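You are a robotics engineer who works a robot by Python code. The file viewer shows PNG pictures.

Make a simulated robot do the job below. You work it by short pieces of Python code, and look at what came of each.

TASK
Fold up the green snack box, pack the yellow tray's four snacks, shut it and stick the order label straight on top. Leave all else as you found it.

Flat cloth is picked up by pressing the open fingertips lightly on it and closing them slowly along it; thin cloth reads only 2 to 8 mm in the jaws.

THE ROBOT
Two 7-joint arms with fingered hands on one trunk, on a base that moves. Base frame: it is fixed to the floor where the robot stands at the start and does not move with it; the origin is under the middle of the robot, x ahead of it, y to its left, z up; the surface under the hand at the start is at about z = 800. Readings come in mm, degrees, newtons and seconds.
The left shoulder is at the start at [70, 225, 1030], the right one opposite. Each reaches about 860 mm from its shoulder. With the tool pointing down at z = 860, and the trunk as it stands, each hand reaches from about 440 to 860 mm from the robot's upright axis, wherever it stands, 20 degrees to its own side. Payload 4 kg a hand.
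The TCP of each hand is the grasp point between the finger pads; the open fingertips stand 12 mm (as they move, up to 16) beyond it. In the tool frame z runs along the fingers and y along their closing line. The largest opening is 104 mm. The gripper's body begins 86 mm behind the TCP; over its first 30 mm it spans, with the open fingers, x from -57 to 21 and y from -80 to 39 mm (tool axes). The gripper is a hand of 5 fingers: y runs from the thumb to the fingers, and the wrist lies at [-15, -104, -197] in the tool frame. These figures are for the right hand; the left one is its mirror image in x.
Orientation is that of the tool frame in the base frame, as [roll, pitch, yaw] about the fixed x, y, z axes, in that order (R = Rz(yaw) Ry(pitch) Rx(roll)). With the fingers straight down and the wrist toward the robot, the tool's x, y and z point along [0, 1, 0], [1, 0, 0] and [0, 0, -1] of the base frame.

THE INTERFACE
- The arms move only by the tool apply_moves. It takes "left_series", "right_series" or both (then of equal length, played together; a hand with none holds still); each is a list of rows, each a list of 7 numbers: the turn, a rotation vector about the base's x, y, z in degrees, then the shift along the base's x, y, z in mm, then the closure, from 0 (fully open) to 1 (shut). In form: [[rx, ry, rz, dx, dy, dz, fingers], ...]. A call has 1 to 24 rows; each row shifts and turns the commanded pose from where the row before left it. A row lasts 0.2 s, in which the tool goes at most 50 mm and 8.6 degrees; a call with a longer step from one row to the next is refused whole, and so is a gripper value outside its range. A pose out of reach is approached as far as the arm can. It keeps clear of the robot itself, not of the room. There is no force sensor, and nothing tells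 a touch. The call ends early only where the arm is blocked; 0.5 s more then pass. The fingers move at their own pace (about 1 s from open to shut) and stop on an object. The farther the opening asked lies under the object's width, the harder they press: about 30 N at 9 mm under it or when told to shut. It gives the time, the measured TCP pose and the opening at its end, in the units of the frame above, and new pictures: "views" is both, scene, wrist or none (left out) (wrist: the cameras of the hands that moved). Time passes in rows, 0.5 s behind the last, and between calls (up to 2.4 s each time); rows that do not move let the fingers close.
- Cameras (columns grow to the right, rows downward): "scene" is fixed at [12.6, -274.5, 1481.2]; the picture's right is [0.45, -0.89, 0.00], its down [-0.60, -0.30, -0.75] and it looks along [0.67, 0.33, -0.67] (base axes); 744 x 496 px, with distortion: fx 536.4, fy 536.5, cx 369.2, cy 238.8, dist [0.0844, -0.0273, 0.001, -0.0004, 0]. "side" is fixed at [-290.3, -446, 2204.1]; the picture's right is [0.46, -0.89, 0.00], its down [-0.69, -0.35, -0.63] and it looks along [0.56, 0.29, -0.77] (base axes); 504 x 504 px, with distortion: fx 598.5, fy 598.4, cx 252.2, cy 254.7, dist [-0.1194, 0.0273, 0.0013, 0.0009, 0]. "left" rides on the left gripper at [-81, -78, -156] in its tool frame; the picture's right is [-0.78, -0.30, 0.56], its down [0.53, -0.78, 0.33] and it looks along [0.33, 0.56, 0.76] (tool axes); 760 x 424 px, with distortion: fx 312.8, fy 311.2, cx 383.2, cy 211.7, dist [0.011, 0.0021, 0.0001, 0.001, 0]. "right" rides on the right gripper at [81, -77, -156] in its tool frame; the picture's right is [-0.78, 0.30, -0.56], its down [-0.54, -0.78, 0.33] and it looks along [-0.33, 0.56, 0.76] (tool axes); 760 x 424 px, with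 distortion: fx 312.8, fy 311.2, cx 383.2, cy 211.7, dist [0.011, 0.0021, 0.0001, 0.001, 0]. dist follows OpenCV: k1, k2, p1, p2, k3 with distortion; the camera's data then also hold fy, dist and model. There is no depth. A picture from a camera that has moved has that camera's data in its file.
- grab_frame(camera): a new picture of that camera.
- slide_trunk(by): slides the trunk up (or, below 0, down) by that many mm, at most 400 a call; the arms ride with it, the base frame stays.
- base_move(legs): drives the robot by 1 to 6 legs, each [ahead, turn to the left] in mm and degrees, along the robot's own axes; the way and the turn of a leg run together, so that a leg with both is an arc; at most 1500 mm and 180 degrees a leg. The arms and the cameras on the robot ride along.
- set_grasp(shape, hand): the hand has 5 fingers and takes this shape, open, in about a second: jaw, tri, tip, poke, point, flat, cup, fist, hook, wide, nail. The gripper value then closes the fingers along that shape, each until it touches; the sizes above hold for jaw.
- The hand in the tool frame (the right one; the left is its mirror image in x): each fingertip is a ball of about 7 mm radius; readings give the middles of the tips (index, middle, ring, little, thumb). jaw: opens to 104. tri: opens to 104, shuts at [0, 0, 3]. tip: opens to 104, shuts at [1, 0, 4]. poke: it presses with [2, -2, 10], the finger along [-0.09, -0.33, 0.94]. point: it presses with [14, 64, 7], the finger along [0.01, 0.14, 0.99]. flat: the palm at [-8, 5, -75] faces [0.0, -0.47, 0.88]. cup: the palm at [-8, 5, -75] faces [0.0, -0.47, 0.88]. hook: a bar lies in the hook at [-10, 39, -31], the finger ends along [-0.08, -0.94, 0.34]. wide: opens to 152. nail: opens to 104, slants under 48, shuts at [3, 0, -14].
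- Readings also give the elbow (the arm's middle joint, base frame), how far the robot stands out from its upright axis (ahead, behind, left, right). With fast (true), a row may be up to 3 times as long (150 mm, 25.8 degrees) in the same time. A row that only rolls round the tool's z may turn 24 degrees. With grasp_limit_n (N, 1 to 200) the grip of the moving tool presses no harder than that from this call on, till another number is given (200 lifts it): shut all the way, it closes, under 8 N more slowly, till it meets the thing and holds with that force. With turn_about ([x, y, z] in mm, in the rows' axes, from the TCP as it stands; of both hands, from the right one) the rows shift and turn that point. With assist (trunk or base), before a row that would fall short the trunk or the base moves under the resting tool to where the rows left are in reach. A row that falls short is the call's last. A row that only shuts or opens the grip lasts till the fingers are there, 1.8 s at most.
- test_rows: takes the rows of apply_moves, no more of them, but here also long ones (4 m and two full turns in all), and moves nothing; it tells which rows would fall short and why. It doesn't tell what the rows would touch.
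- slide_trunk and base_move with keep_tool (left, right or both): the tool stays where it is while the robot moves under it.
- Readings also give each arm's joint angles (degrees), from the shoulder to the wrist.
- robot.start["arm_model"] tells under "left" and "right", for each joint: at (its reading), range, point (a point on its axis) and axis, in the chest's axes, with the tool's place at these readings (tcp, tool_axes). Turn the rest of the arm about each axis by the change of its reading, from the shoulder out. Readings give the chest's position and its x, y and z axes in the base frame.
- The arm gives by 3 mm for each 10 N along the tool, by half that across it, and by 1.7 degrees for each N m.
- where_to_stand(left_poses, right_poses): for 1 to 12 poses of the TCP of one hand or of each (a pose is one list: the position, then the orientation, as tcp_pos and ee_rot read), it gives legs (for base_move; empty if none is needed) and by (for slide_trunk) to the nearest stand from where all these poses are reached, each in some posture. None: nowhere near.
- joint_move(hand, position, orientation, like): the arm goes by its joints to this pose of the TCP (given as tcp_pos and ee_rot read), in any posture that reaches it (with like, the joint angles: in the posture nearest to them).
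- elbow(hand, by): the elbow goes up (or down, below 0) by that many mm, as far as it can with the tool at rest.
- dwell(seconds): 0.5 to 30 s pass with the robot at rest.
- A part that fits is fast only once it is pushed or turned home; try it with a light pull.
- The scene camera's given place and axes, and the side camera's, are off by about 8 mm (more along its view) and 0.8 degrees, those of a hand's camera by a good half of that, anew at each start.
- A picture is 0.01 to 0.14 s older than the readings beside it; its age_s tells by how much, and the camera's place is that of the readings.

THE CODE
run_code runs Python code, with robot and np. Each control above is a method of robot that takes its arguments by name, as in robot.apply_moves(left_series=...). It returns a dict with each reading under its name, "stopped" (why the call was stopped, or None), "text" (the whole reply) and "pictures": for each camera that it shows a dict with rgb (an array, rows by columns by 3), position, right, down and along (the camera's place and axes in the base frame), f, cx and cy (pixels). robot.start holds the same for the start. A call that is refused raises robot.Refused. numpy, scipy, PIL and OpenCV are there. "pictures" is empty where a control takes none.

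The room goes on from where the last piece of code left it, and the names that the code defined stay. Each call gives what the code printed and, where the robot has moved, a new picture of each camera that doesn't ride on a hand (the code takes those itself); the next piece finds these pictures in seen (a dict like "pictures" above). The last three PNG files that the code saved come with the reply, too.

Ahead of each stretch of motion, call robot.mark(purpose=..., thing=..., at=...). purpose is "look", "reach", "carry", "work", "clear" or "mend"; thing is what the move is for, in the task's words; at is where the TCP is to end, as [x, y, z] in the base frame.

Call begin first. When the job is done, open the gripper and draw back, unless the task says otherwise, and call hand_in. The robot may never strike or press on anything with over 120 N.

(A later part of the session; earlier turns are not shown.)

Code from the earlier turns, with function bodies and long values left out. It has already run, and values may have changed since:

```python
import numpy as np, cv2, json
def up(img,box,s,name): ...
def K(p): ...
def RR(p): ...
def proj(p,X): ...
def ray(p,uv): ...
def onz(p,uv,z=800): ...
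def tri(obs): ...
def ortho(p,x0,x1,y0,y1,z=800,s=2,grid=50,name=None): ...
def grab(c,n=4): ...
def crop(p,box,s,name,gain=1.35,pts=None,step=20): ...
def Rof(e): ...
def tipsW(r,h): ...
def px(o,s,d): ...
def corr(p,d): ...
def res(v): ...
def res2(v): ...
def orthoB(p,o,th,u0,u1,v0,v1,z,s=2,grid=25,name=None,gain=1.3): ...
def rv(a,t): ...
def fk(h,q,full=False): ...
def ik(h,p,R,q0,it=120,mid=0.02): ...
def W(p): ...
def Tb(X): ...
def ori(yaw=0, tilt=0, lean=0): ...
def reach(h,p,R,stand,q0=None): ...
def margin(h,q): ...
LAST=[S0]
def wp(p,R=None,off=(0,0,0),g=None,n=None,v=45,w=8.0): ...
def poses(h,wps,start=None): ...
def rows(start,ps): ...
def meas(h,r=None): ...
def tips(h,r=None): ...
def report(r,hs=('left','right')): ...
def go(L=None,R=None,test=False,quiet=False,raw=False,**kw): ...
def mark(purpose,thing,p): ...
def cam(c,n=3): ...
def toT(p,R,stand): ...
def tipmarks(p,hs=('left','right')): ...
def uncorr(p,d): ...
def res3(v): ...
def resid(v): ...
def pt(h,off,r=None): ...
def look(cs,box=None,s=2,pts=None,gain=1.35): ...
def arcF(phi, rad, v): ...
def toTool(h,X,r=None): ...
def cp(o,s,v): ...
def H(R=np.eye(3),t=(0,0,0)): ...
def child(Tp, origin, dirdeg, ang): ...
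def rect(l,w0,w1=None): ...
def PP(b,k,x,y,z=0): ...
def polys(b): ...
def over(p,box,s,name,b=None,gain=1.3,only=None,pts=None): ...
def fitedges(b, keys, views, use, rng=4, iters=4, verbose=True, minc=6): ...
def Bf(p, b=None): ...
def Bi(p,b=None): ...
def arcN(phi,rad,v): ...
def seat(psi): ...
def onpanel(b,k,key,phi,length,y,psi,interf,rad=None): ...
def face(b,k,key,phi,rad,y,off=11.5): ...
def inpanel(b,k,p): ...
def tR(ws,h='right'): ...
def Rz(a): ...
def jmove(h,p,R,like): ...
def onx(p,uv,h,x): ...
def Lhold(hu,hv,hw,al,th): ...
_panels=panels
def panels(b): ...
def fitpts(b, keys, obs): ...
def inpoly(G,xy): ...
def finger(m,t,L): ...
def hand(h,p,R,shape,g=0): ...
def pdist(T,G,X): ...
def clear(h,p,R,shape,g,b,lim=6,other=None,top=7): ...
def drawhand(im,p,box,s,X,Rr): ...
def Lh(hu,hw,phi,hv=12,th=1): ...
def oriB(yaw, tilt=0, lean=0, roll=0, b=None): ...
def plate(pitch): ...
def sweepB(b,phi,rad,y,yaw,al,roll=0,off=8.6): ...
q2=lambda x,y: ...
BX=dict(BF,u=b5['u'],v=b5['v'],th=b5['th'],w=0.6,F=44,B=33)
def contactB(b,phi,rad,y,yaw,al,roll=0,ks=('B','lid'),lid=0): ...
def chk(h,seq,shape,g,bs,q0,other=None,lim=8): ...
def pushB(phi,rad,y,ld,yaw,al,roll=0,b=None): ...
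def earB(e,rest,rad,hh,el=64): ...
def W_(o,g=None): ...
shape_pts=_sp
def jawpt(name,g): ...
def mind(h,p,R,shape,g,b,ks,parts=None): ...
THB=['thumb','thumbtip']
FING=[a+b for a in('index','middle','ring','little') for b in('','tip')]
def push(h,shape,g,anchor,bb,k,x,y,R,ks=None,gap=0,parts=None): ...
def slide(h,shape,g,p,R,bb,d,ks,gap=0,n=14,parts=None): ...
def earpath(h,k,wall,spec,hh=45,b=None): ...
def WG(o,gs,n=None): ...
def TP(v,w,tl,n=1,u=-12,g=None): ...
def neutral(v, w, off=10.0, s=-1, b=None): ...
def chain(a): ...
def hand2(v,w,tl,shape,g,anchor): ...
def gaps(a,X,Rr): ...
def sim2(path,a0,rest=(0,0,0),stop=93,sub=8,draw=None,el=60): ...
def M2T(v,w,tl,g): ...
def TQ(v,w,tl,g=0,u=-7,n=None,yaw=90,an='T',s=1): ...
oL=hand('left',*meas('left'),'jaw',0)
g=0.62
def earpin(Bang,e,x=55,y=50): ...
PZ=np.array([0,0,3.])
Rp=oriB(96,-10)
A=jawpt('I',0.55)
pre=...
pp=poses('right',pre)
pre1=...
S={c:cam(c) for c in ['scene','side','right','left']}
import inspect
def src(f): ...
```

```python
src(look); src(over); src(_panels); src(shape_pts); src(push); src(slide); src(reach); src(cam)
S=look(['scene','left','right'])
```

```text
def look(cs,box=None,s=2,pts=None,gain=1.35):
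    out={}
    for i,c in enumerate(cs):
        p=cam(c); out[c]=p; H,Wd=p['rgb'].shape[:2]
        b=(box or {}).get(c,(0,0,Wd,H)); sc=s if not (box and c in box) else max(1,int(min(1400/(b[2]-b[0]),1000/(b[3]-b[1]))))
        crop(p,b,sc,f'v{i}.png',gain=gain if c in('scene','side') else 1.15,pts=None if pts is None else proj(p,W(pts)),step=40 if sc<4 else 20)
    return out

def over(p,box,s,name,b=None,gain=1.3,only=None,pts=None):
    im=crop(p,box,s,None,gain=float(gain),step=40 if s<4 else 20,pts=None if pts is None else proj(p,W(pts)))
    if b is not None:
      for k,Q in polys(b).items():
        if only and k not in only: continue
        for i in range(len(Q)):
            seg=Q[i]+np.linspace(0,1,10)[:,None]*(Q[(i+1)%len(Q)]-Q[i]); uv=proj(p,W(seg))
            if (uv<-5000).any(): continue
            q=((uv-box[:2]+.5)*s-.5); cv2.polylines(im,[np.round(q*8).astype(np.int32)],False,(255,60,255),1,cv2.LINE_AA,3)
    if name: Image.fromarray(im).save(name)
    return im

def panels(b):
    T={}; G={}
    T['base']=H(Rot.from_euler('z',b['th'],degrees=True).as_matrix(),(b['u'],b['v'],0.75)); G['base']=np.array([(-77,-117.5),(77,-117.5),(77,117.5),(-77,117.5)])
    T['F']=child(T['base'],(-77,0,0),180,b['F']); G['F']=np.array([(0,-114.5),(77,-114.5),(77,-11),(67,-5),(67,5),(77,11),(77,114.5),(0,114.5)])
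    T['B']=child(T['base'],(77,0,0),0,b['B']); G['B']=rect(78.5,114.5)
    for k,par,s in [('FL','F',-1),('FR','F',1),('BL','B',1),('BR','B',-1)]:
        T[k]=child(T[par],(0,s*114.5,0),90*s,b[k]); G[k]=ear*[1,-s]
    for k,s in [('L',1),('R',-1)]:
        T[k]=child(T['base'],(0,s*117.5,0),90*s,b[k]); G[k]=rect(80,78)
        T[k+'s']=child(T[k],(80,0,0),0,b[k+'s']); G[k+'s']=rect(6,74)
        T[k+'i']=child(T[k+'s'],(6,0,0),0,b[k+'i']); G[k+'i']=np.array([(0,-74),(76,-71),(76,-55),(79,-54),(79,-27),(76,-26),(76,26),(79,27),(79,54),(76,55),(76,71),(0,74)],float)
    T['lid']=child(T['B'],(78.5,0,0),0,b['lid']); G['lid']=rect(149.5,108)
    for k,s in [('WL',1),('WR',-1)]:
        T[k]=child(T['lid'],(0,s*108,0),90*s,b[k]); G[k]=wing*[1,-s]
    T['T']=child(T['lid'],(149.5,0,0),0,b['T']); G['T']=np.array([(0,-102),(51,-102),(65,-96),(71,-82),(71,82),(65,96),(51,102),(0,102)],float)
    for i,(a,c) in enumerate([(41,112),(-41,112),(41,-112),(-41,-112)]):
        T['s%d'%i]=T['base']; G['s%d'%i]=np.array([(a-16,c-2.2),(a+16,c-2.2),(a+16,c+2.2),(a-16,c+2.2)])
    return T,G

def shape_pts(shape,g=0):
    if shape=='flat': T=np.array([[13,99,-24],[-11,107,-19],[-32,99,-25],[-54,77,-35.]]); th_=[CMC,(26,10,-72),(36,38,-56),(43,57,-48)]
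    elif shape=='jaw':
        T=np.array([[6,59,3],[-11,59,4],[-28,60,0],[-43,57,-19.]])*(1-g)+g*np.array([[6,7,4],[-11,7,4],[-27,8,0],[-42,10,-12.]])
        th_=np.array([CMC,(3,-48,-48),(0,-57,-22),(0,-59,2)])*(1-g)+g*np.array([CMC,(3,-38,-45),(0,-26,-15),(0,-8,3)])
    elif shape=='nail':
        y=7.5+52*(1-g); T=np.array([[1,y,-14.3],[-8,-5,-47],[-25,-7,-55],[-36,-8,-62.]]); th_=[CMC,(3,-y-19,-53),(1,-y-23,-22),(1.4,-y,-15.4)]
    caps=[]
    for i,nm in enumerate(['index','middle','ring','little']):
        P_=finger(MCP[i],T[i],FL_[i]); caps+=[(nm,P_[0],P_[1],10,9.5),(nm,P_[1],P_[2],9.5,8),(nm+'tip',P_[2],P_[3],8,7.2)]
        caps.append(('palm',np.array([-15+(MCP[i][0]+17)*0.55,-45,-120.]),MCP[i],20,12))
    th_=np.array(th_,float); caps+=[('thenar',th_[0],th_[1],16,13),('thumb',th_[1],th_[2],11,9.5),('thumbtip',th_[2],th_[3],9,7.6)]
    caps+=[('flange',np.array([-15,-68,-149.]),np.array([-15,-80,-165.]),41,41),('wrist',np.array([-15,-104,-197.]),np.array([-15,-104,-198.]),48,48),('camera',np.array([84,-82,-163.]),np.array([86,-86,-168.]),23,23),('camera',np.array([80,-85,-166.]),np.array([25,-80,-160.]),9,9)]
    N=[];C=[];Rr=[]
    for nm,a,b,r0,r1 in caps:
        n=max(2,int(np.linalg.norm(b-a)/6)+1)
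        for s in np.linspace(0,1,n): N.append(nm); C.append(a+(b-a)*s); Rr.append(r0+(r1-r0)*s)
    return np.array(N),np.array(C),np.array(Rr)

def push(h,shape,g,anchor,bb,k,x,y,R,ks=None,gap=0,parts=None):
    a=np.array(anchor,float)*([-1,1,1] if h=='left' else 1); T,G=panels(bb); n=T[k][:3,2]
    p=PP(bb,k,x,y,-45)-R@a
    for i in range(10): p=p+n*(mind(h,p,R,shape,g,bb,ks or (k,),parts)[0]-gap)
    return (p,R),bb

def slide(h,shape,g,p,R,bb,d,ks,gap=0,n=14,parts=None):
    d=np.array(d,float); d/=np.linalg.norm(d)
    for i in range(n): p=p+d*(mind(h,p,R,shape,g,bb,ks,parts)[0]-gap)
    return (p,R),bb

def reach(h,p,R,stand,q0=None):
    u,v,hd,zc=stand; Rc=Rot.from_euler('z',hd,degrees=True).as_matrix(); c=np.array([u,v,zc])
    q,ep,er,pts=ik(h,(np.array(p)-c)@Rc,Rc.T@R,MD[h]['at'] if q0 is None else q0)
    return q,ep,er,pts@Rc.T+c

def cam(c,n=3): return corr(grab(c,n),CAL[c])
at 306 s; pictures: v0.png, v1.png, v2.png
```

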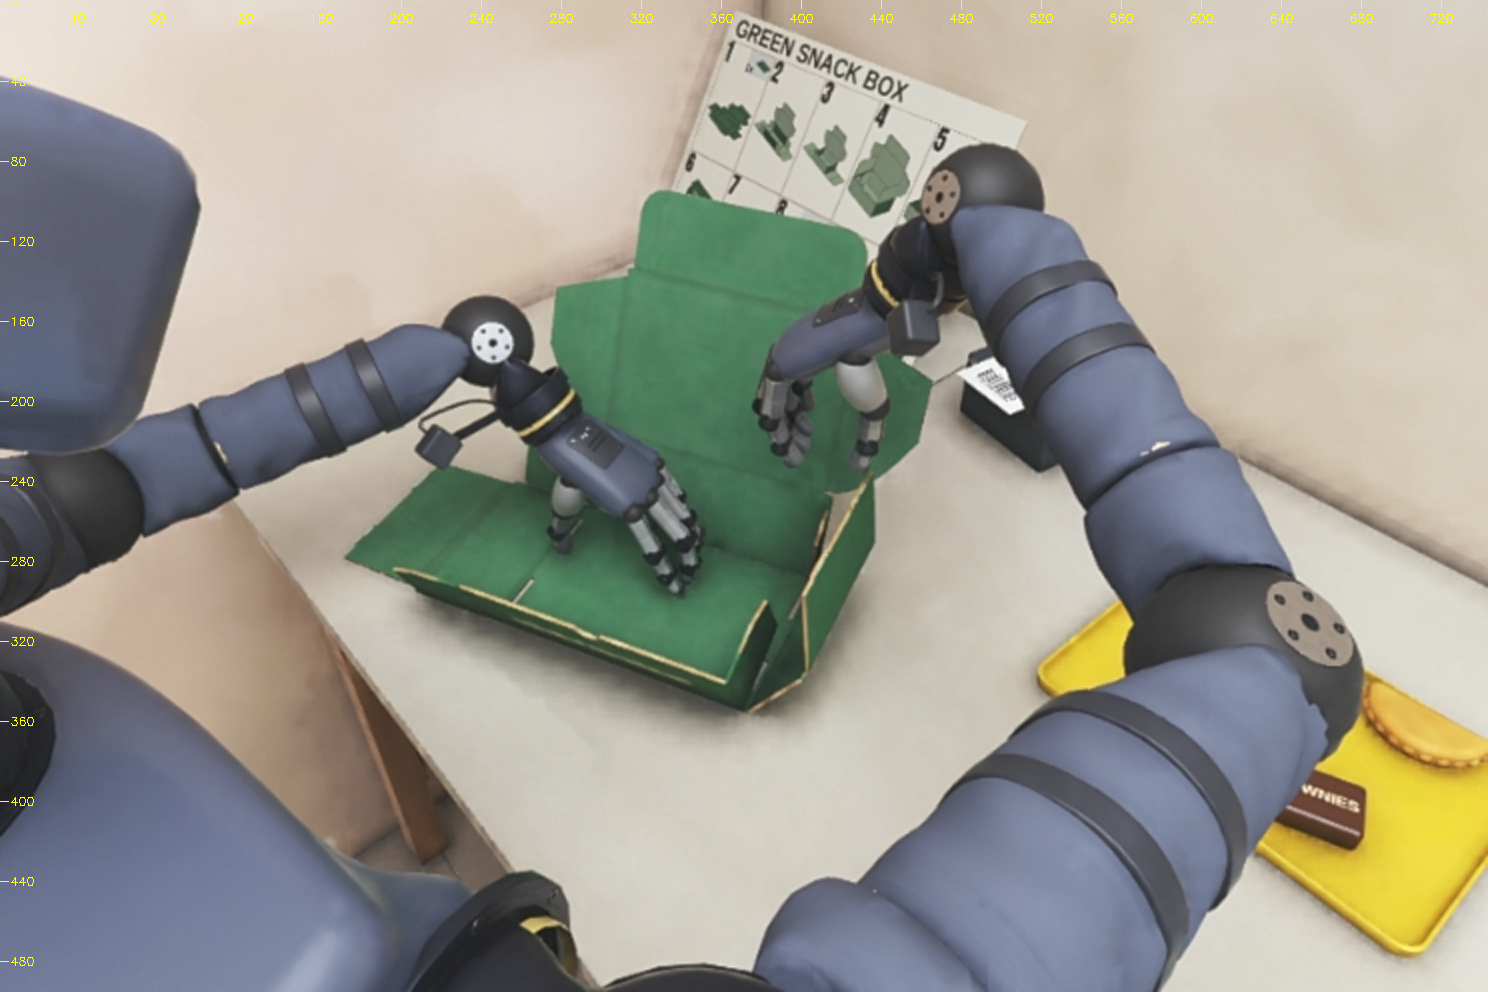

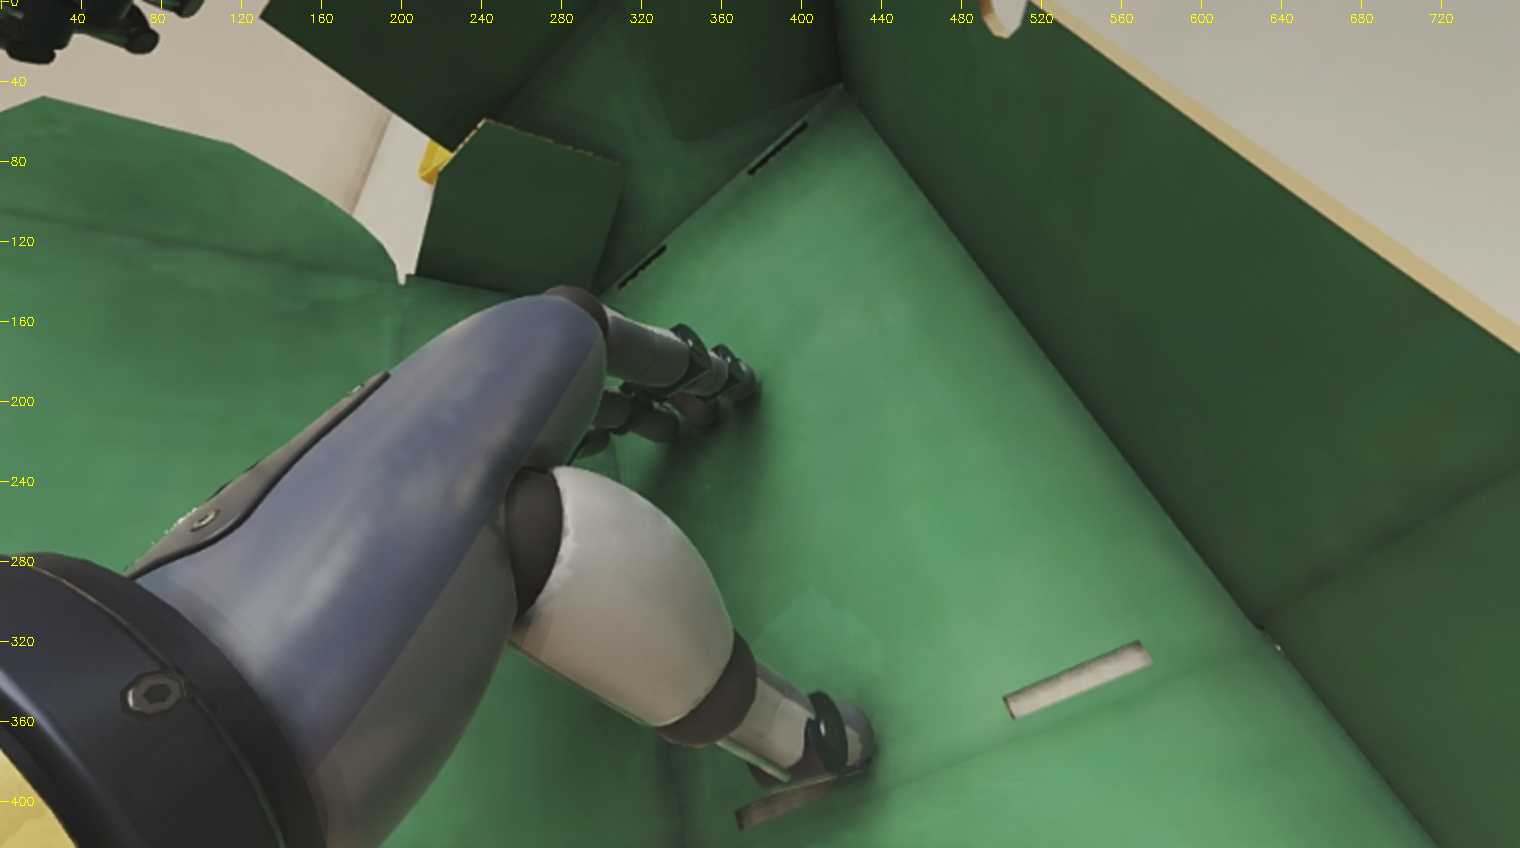

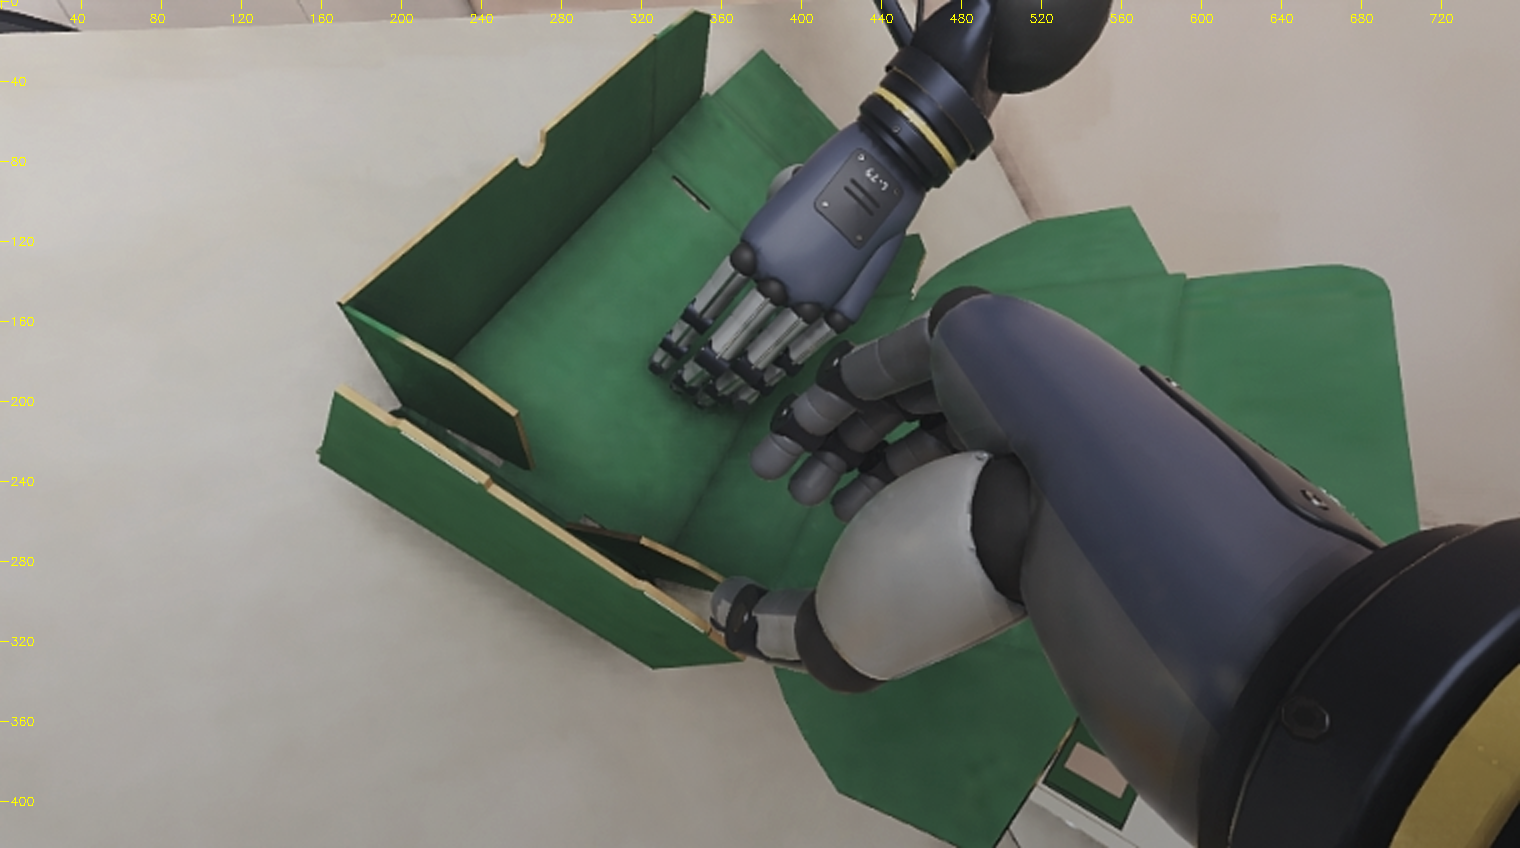

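```python
S['side']=cam('side')
b=dict(BX,R=56,Rs=22,Ri=22)
b=fitedges(b,['u','v','th','F','B','lid'],[S['scene'],S['right'],S['side']],['F','FL','lid','WL','WR','T','L','Li'],rng=4)
b=fitedges(b,['R','Rs'],[S['scene'],S['right']],['R','Ri'],rng=5)
over(S['right'],(120,0,720,424),2,'a.png',b=b,gain=1.3)
over(S['scene'],(160,80,480,370),4,'b.png',b=b)
print(Bi(earpin(66,82)),Bi(earpin(85,88)),Bi(earpin(80,88)))
print(Bi(PP(b,'Ri',79,0)),Bi(PP(b,'Rs',0,0)))
```

```text
{'u': 35.0, 'v': 56.7, 'th': 24.8, 'F': 70.0, 'B': 64.7, 'lid': 0.6} n 783 med 0.51
{'R': 54.8, 'Rs': 25.1} n 222 med 0.84
[  47.73338202 -123.34284224   69.71215177] [  26.64217579 -117.61874131   56.54673062] [  31.59222113 -117.61874131   60.72794714]
[  -1.58618872 -148.54498548  150.5124745 ] [  -1.60413434 -163.70611458   67.28921971]
at 309 s; pictures: a.png, b.png
```

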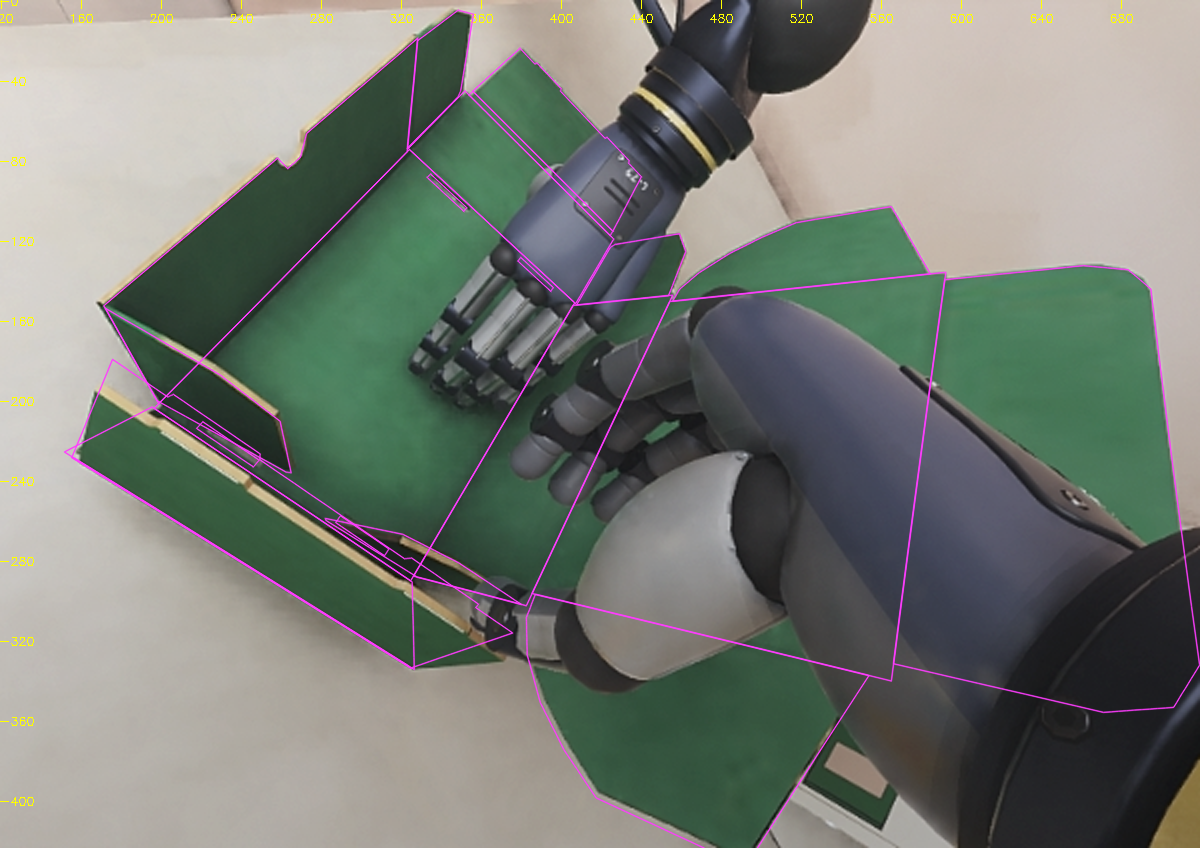

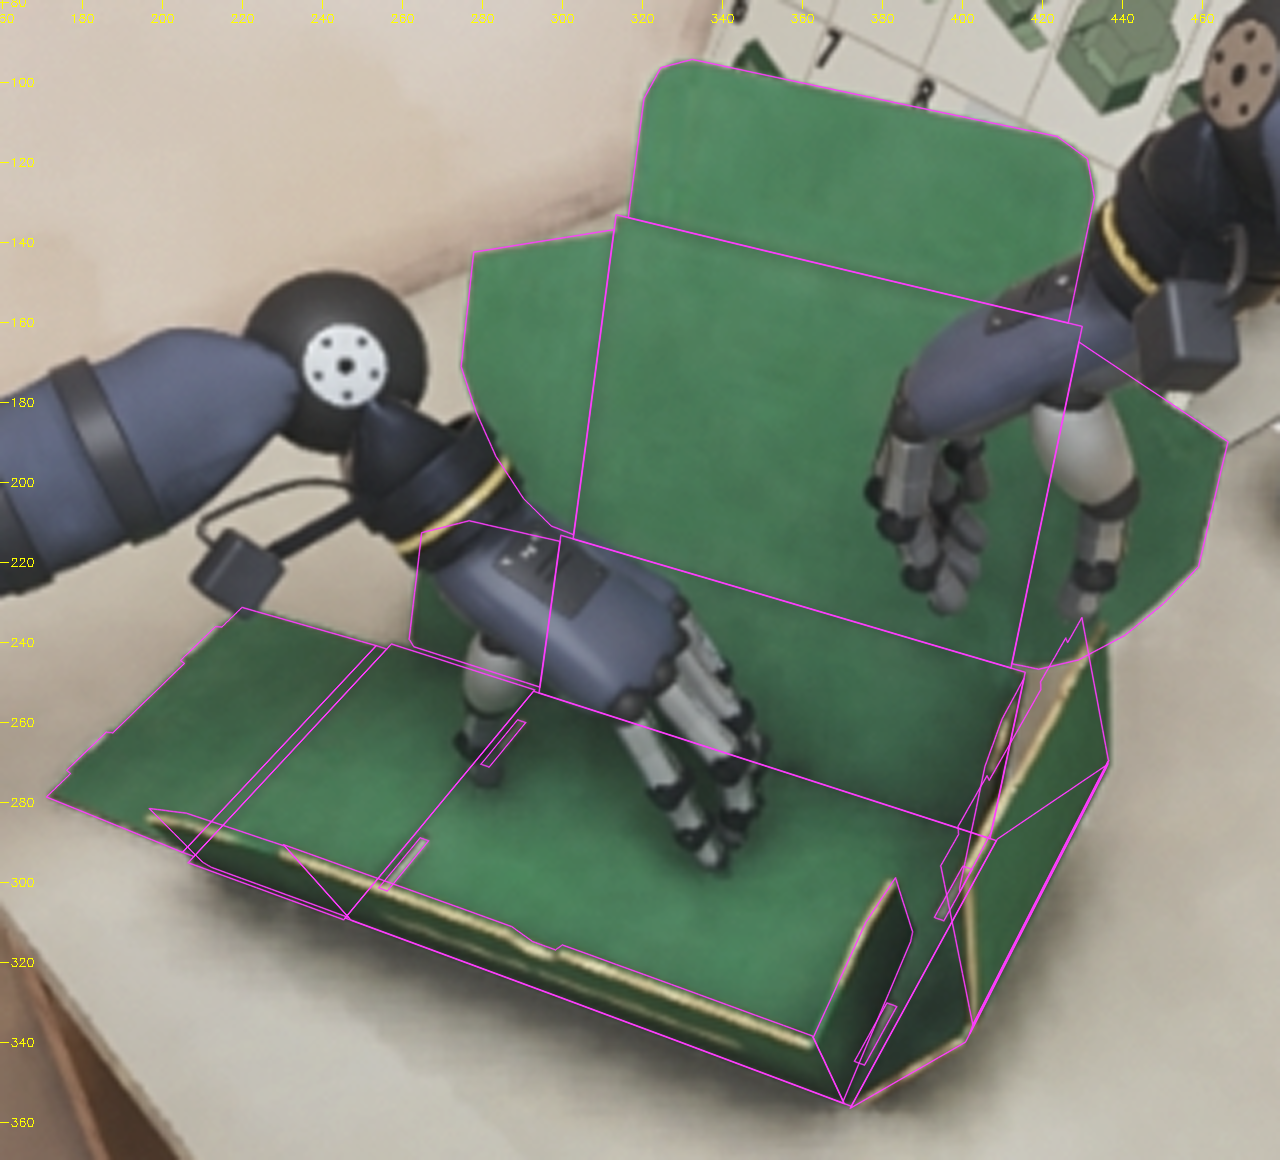

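```python
BX.update(u=35.7,v=57.0,th=24.85,F=69.5,B=65,lid=0.8,R=55,Rs=21,Ri=21)
oL=hand('left',*meas('left'),'jaw',0)
q0=LAST[0]['right_joint angles']
print(Bi(PP(BX,'Ri',79,0)),Bi(PP(BX,'Rs',0,0)))
Rp=oriB(96,-10)
for Rp in [oriB(96,-10),oriB(96,-16),oriB(96,-22)]:
    e0=earpin(65,82)
    seq=[(Bf((44,-112,160)),Rp),(Bf((46,-114,130)),Rp),(Bf((47,-117,105)),Rp),(e0-Rp@PZ+[0,0,15],Rp),(e0-Rp@PZ,Rp),(e0-Rp@PZ,Rp),(earpin(75,85)-Rp@PZ,Rp),(earpin(85,88)-Rp@PZ,Rp)]
    bs=[BX]*6+[dict(BX,B=75,BR=85),dict(BX,B=85,BR=88)]
    chk('right',seq,'jaw',[0.75,0.75,0.75,0.75,0.75,0.97,0.97,0.97],bs,q0,other=oL,lim=6); print()
```

```text
[  -0.         -155.20996815  151.71508388] [   0.         -163.38611491   67.48216354]
[  44. -112.  160.] q [80, 20, -69, 71, 95, -86, -48] 0.0 0.0 
[  46. -114.  130.] q [78, 20, -69, 70, 94, -84, -50] 0.0 0.0 thumbtip/Ri:1 thumb/Ri:1
[  47. -117.  105.] q [76, 20, -70, 70, 93, -82, -52] 0.0 0.0 thenar/Ri:-6 thumb/Ri:-5 thumbtip/Ri:1
[  49. -123.   88.] q [74, 21, -71, 69, 93, -81, -53] 0.0 0.0 thenar/Ri:-12 thumb/Ri:-10 thumbtip/Ri:-3
[  49. -123.   73.] q [73, 21, -71, 69, 92, -79, -54] 0.0 0.0 thenar/Ri:-10 thumb/Ri:-8 thumbtip/Ri:-1
[  49. -123.   73.] q [73, 21, -71, 69, 92, -79, -54] 0.0 0.0 thenar/Ri:-8 thumb/Ri:-6 middletip/BR:-2 indextip/BR:-1 ringtip/BR:0 thumbtip/BR:2 littletip/BR:5
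[  37. -120.   67.] q [72, 22, -71, 72, 91, -78, -52] 0.0 0.0 thenar/Ri:-5 thumb/Ri:-3 middletip/BR:-1 indextip/BR:-1 ringtip/BR:1 thumbtip/BR:2 littletip/BR:6
[  27. -117.   60.] q [71, 23, -72, 75, 91, -77, -50] 0.0 0.0 indextip/BR:-2 thenar/Ri:-1 middletip/BR:0 thumb/Ri:1 thumbtip/BR:2 ringtip/BR:2 palm/lid:5

[  44. -112.  160.] q [83, 18, -71, 70, 93, -88, -46] 0.0 0.0 
[  46. -114.  130.] q [80, 18, -72, 70, 91, -86, -48] 0.0 0.0 thumbtip/Ri:4 thumb/Ri:4
[  47. -117.  105.] q [78, 18, -73, 69, 90, -84, -49] 0.0 0.0 thenar/Ri:0 thumb/Ri:0 thumbtip/Ri:3
[  49. -123.   88.] q [76, 19, -74, 69, 90, -83, -50] 0.0 0.0 thenar/Ri:-7 thumb/Ri:-5 thumbtip/Ri:0
[  49. -123.   73.] q [75, 19, -74, 68, 89, -81, -51] 0.0 0.0 thenar/Ri:-5 thumb/Ri:-3 thumbtip/Ri:1
[  49. -123.   73.] q [75, 19, -74, 68, 89, -81, -51] 0.0 0.0 thenar/Ri:-3 middletip/BR:-2 indextip/BR:-2 thumb/Ri:-1 ringtip/BR:0 thumbtip/BR:2 littletip/BR:6
[  37. -120.   67.] q [74, 20, -75, 72, 88, -80, -49] 0.0 0.0 indextip/BR:-2 middletip/BR:-1 ringtip/BR:1 thenar/Ri:1 thumbtip/BR:2 thumb/Ri:3
[  27. -117.   59.] q [73, 21, -75, 75, 88, -79, -47] 0.0 0.0 indextip/BR:-2 middletip/BR:-1 thumbtip/BR:2 ringtip/BR:2 thenar/Ri:4 palm/lid:6

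[  44. -112.  160.] q [85, 15, -74, 69, 90, -91, -44] 0.1 0.0 
[  46. -114.  130.] q [82, 15, -75, 68, 89, -88, -46] 0.0 0.0 
[  47. -117.  105.] q [80, 16, -76, 68, 88, -86, -47] 0.0 0.0 thumbtip/Ri:5 thumb/Ri:5
[  49. -122.   88.] q [78, 16, -77, 68, 87, -85, -48] 0.0 0.0 thenar/Ri:-1 thumb/Ri:1 thumbtip/Ri:2
[  49. -122.   73.] q [77, 16, -77, 67, 86, -83, -48] 0.0 0.0 thenar/Ri:1 thumb/Ri:3 thumbtip/Ri:4
[  49. -122.   73.] q [77, 16, -77, 67, 86, -83, -48] 0.0 0.0 indextip/BR:-2 middletip/BR:-2 ringtip/BR:0 thumbtip/BR:1 thenar/Ri:3 thumb/Ri:5
[  37. -119.   67.] q [76, 17, -78, 71, 86, -83, -46] 0.0 0.0 indextip/BR:-2 middletip/BR:-2 thumbtip/BR:1 ringtip/BR:1
[  27. -117.   59.] q [75, 18, -78, 74, 85, -82, -44] 0.0 0.0 indextip/BR:-2 middletip/BR:-1 thumbtip/BR:1 ringtip/BR:2
at 309 s; pictures: none, as the robot has not moved
```

```python
Rp=oriB(96,-20)
e0=earpin(65,82)
mark('mend','green snack box back wall (set upright by its ear)',earpin(86,88))
r=go(R=[wp(Bf((44,-111,160)),oriB(96,-13),g=0.74),wp(Bf((47,-115,115)),Rp,g=0.74),wp(e0+[0,0,14]+Rz(BX['th'])@[0,2,0],Rp,off=PZ,g=0.74),wp(e0,Rp,off=PZ,g=0.74)],grasp_limit_n=10)
S=look(['left','right'])
```

```text
t311.2 right tcp [132.5 -33.   72.7] err [ 1.1  0.5 -0.3] rot [ 0.4 -0.1 -0.1] w 27.4 q [76, 17, -76, 67, 87, -82, -50] elb [  48. -340.  281.] chest 1150.8
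    tips [[118.7, -21.2, 61.9], [132.9, -11.9, 62.4], [143.7, -51.3, 76.3]] tool [[5.9, 19.8, 4.3], [-11.1, 20.3, 3.7], [-0.3, -21.4, 3.8]]
at 315 s; pictures: scene, side, v0.png, v1.png
```

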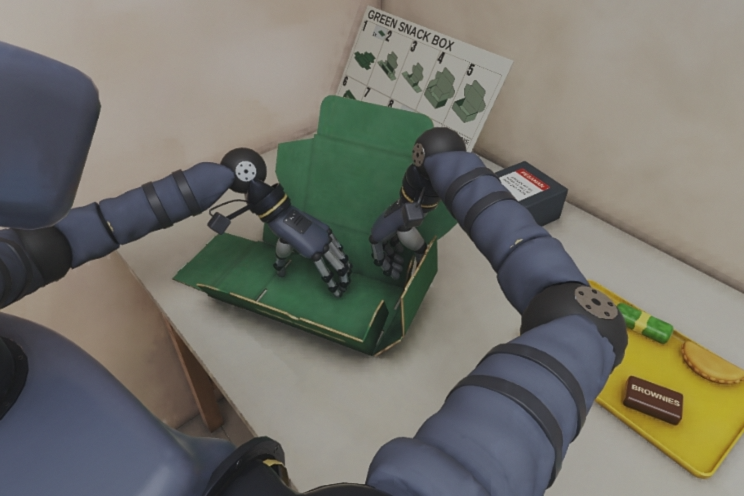

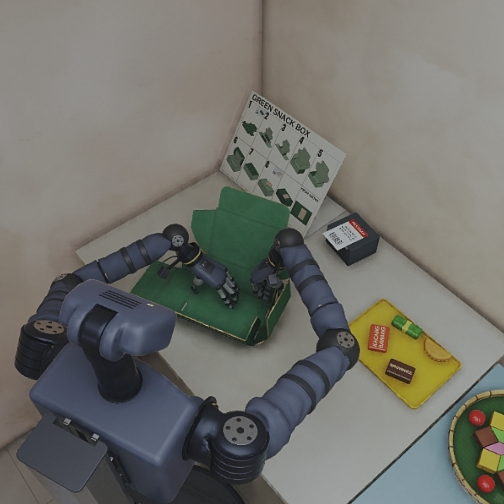

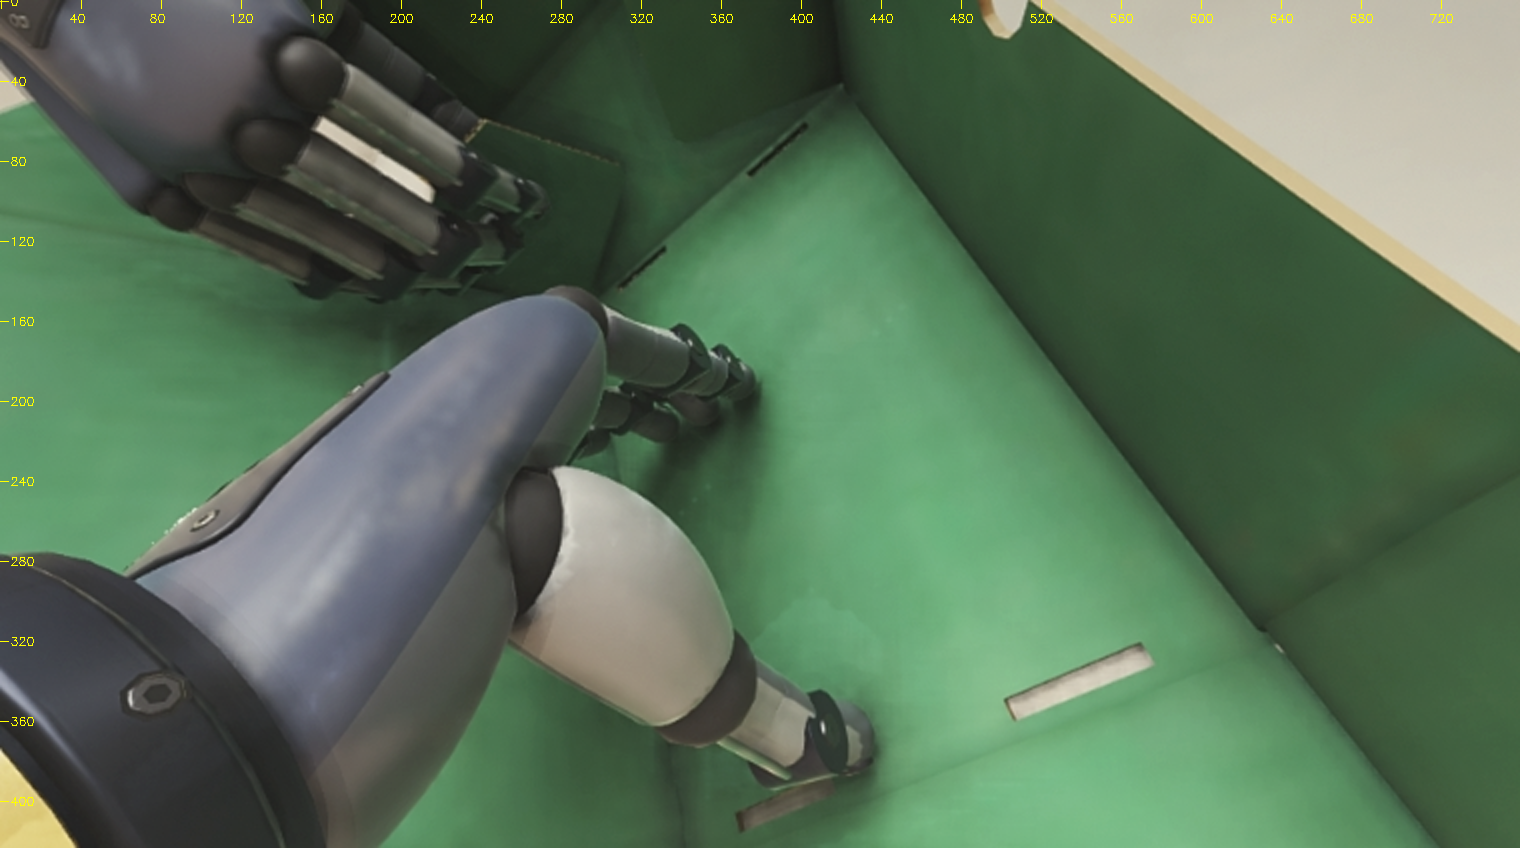

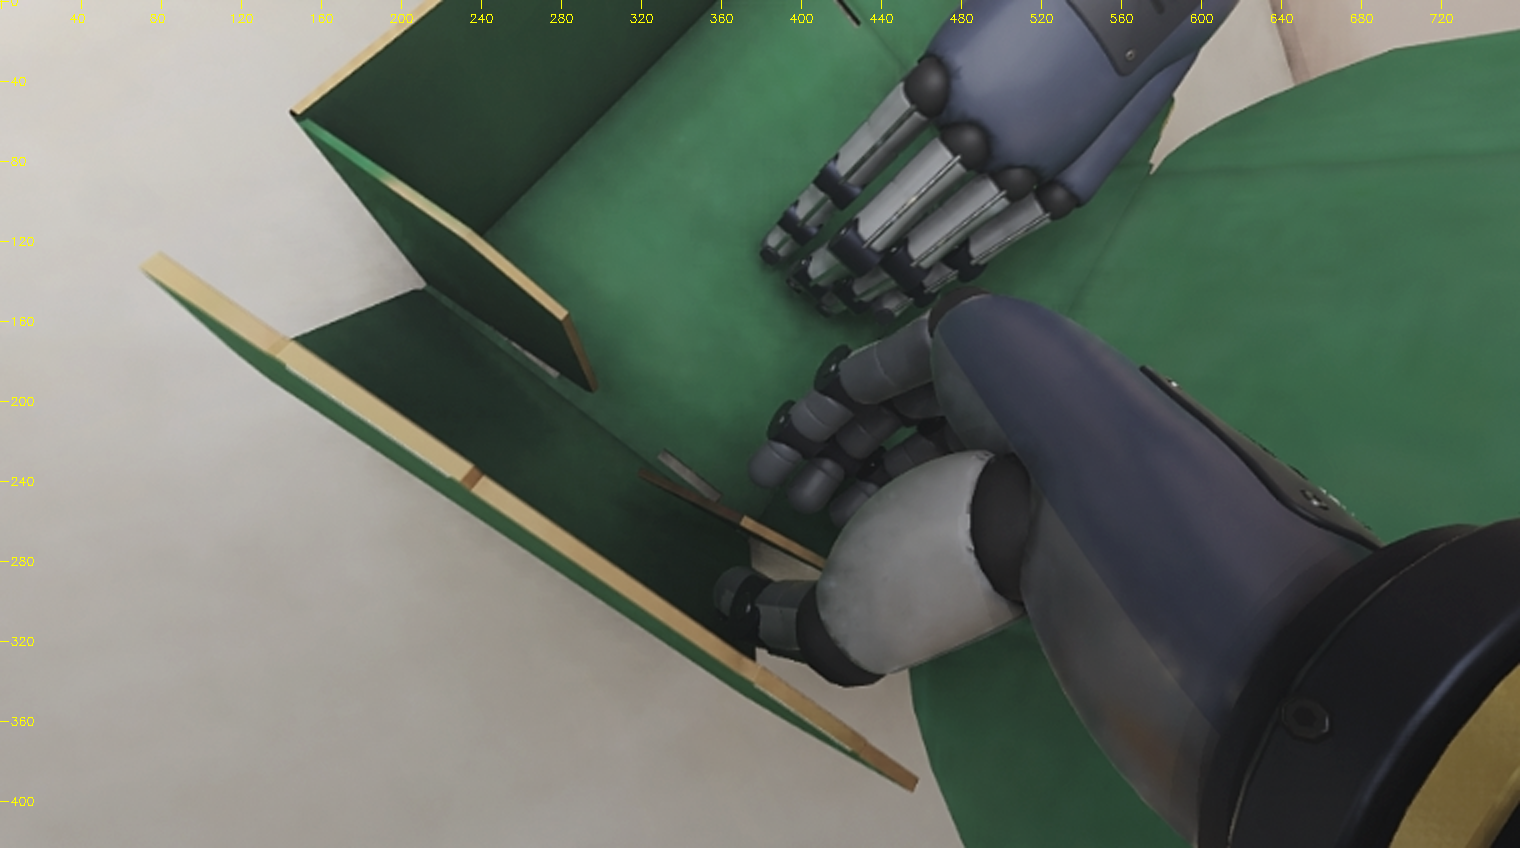

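```python
r=go(R=[wp(e0,Rp,off=PZ,g=1.0,n=1),wp(earpin(71,84),oriB(95,-20,roll=-3),off=PZ,n=1),wp(earpin(77,86.5),oriB(94,-20,roll=-5),off=PZ,n=1),wp(earpin(82,88),oriB(93,-20,roll=-6),off=PZ,n=1)],grasp_limit_n=12)
S={c:cam(c) for c in ['scene','side','left','right']}
b=fitedges(dict(BX,B=81,BR=88),['u','v','th','F','B','lid'],[S['scene'],S['right'],S['side']],['F','FL','lid','WL','WR','T','L','Li'],rng=5)
over(S['left'],(0,0,500,300),3,'a.png',b=b,gain=1.5)
over(S['scene'],(160,60,480,370),4,'b.png',b=b)
```

```text
t319.1 right tcp [111.8 -36.5  63.1] err [0.6 0.1 1.2] rot [0.5 0.  0.2] w 0.5 q [75, 22, -79, 81, 81, -76, -39] elb [  47. -370.  272.] chest 1150.4
    tips [[105.5, -35.2, 56.6], [119.6, -26.0, 58.6], [115.6, -44.5, 63.6]] tool [[5.7, 5.9, 4.2], [-11.2, 7.2, 3.5], [0.4, -8.5, 2.5]]
{'u': 37.4, 'v': 56.0, 'th': 24.8, 'F': 68.8, 'B': 80.2, 'lid': 3.4} n 652 med 0.71
at 325 s; pictures: scene, side, a.png, b.png
```

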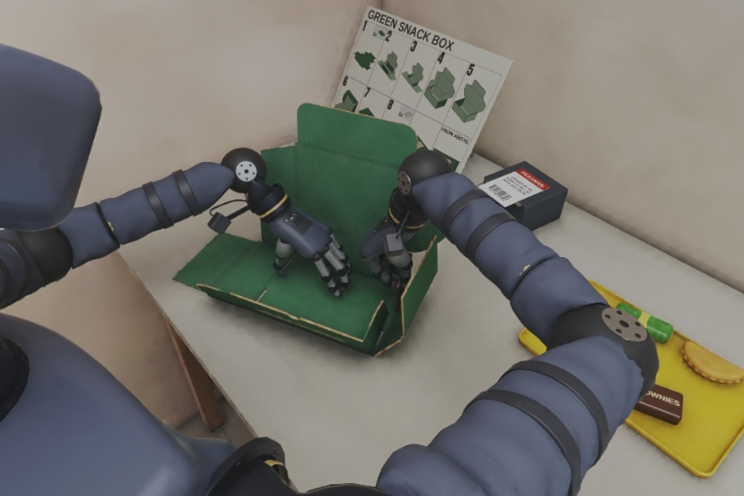

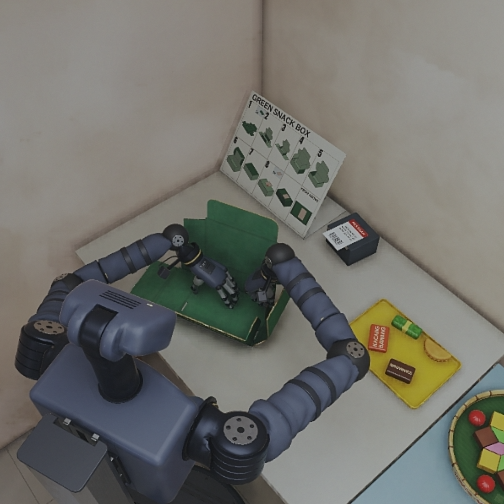

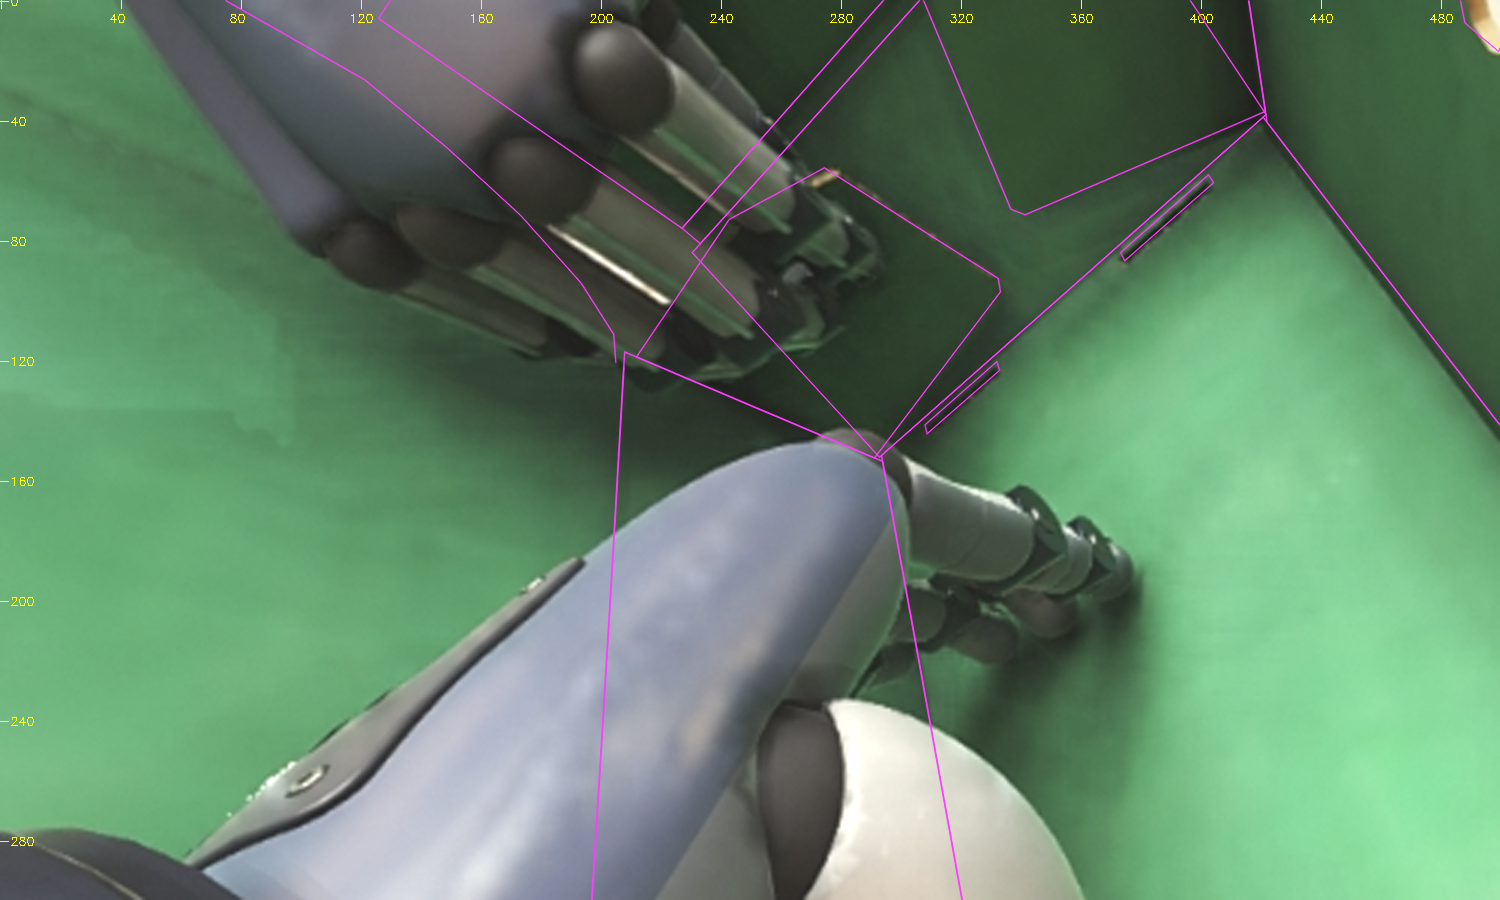

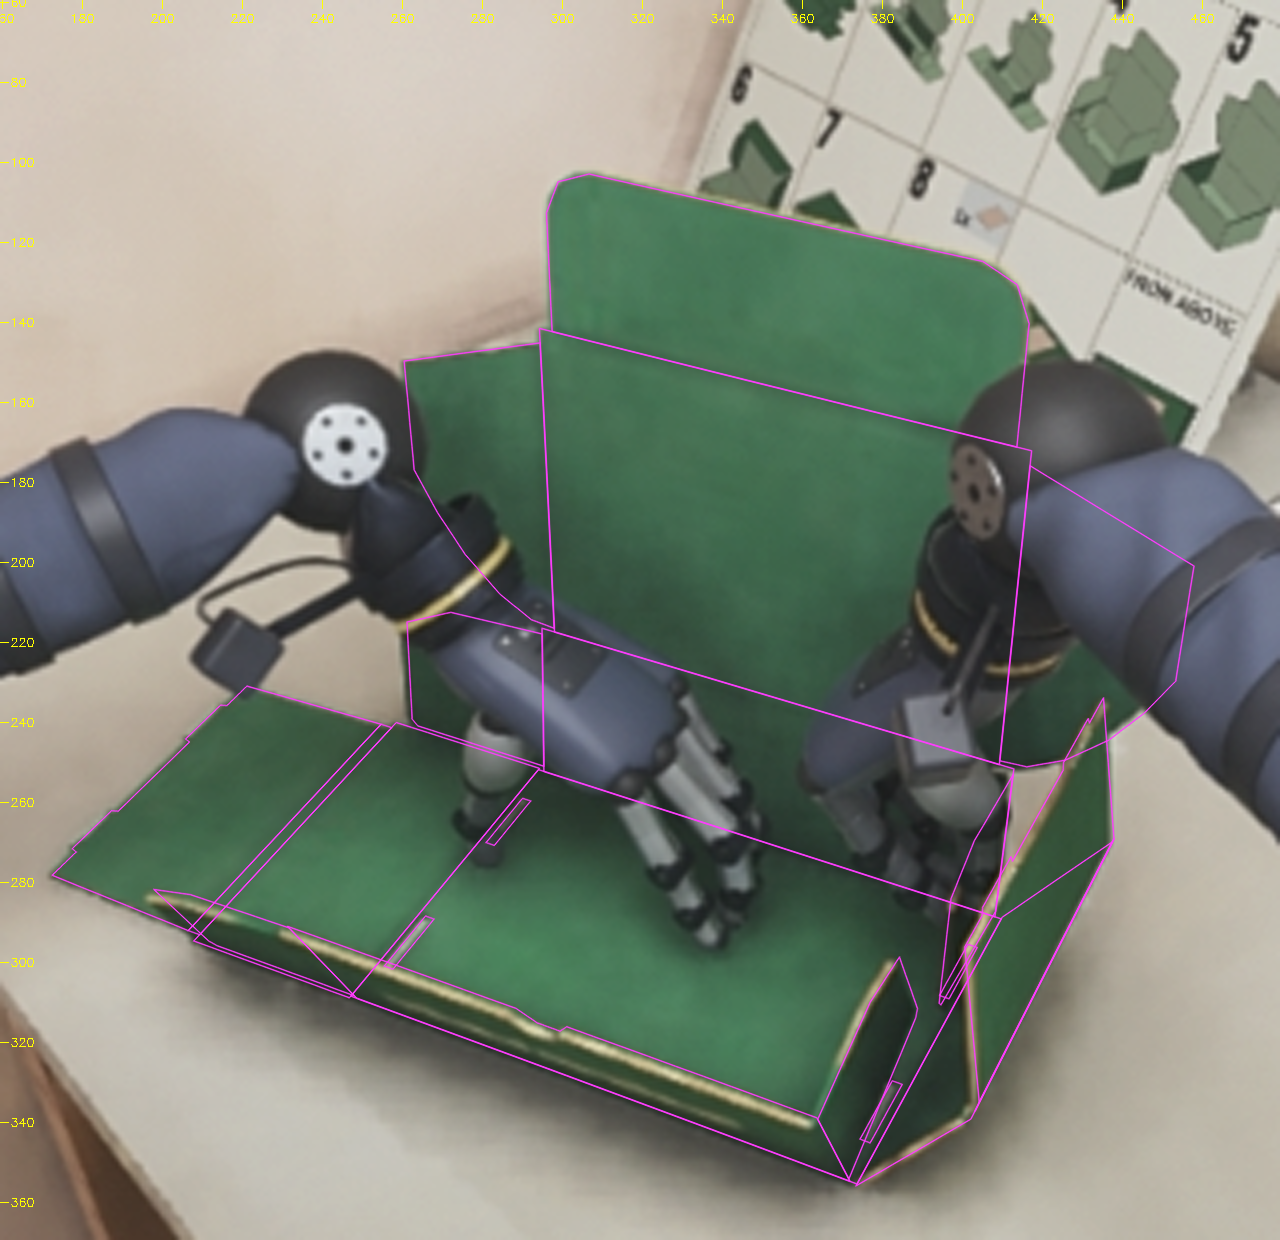

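```python
BX.update(u=36.3,v=56.8,th=24.85,F=69.3,B=81.5,lid=1.5,BR=88)
oR=hand('right',*meas('right'),'jaw',0.97)
ML=np.array([11,59,4.])   # left middle fingertip
def Fmax(p,R,g=0):
    for F in np.arange(60,100,0.5):
        d=mind('left',p,R,'jaw',g,dict(BX,F=F),('F','FL'),THB+['palm'] if isinstance(THB,list) else list(THB)+['palm'])
        if d[0]>0: return F,d[1]
    return 100,''
def Fpush(p,R,g=0):
    # smallest wall angle at which the wall is inside of the thumb, not touching
    best=None
    for F in np.arange(110,55,-0.5):
        d=mind('left',p,R,'jaw',g,dict(BX,F=F),('F','FL'),['thenar','thumb','thumbtip'])
        if d[0]<0: return F+0.5,d[1]
    return 55,''
for tl in (-6,-12):
  for uf in (-20,-30):
    print('tilt',tl,'uf',uf,[(y,Fpush(Bf((uf,0,9.5))-oriB(y,tl)@ML,oriB(y,tl))) for y in (-10,-20,-30,-40,-50,-55,-60)])
print(THB,FING)
```

```text
tilt -6 uf -20 [(-10, (np.float64(65.5), 'thenar')), (-20, (np.float64(71.0), 'thenar')), (-30, (np.float64(75.5), 'thenar')), (-40, (np.float64(81.5), 'thenar')), (-50, (np.float64(89.0), 'thenar')), (-55, (np.float64(93.0), 'thenar')), (-60, (np.float64(97.5), 'thenar'))]
tilt -6 uf -30 [(-10, (55, '')), (-20, (np.float64(59.5), 'thenar')), (-30, (np.float64(65.5), 'thenar')), (-40, (np.float64(73.0), 'thenar')), (-50, (np.float64(81.5), 'thenar')), (-55, (np.float64(85.5), 'thenar')), (-60, (np.float64(90.5), 'thenar'))]
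tilt -12 uf -20 [(-10, (np.float64(64.0), 'thumb')), (-20, (np.float64(72.0), 'thenar')), (-30, (np.float64(76.0), 'thenar')), (-40, (np.float64(82.5), 'thenar')), (-50, (np.float64(90.0), 'thenar')), (-55, (np.float64(94.0), 'thenar')), (-60, (np.float64(98.5), 'thenar'))]
tilt -12 uf -30 [(-10, (55, '')), (-20, (np.float64(57.5), 'thumb')), (-30, (np.float64(65.5), 'thenar')), (-40, (np.float64(74.0), 'thenar')), (-50, (np.float64(82.0), 'thenar')), (-55, (np.float64(86.5), 'thenar')), (-60, (np.float64(91.5), 'thenar'))]
['thumb', 'thumbtip'] ['index', 'indextip', 'middle', 'middletip', 'ring', 'ringtip', 'little', 'littletip']
at 325 s; pictures: none, as the robot has not moved
```

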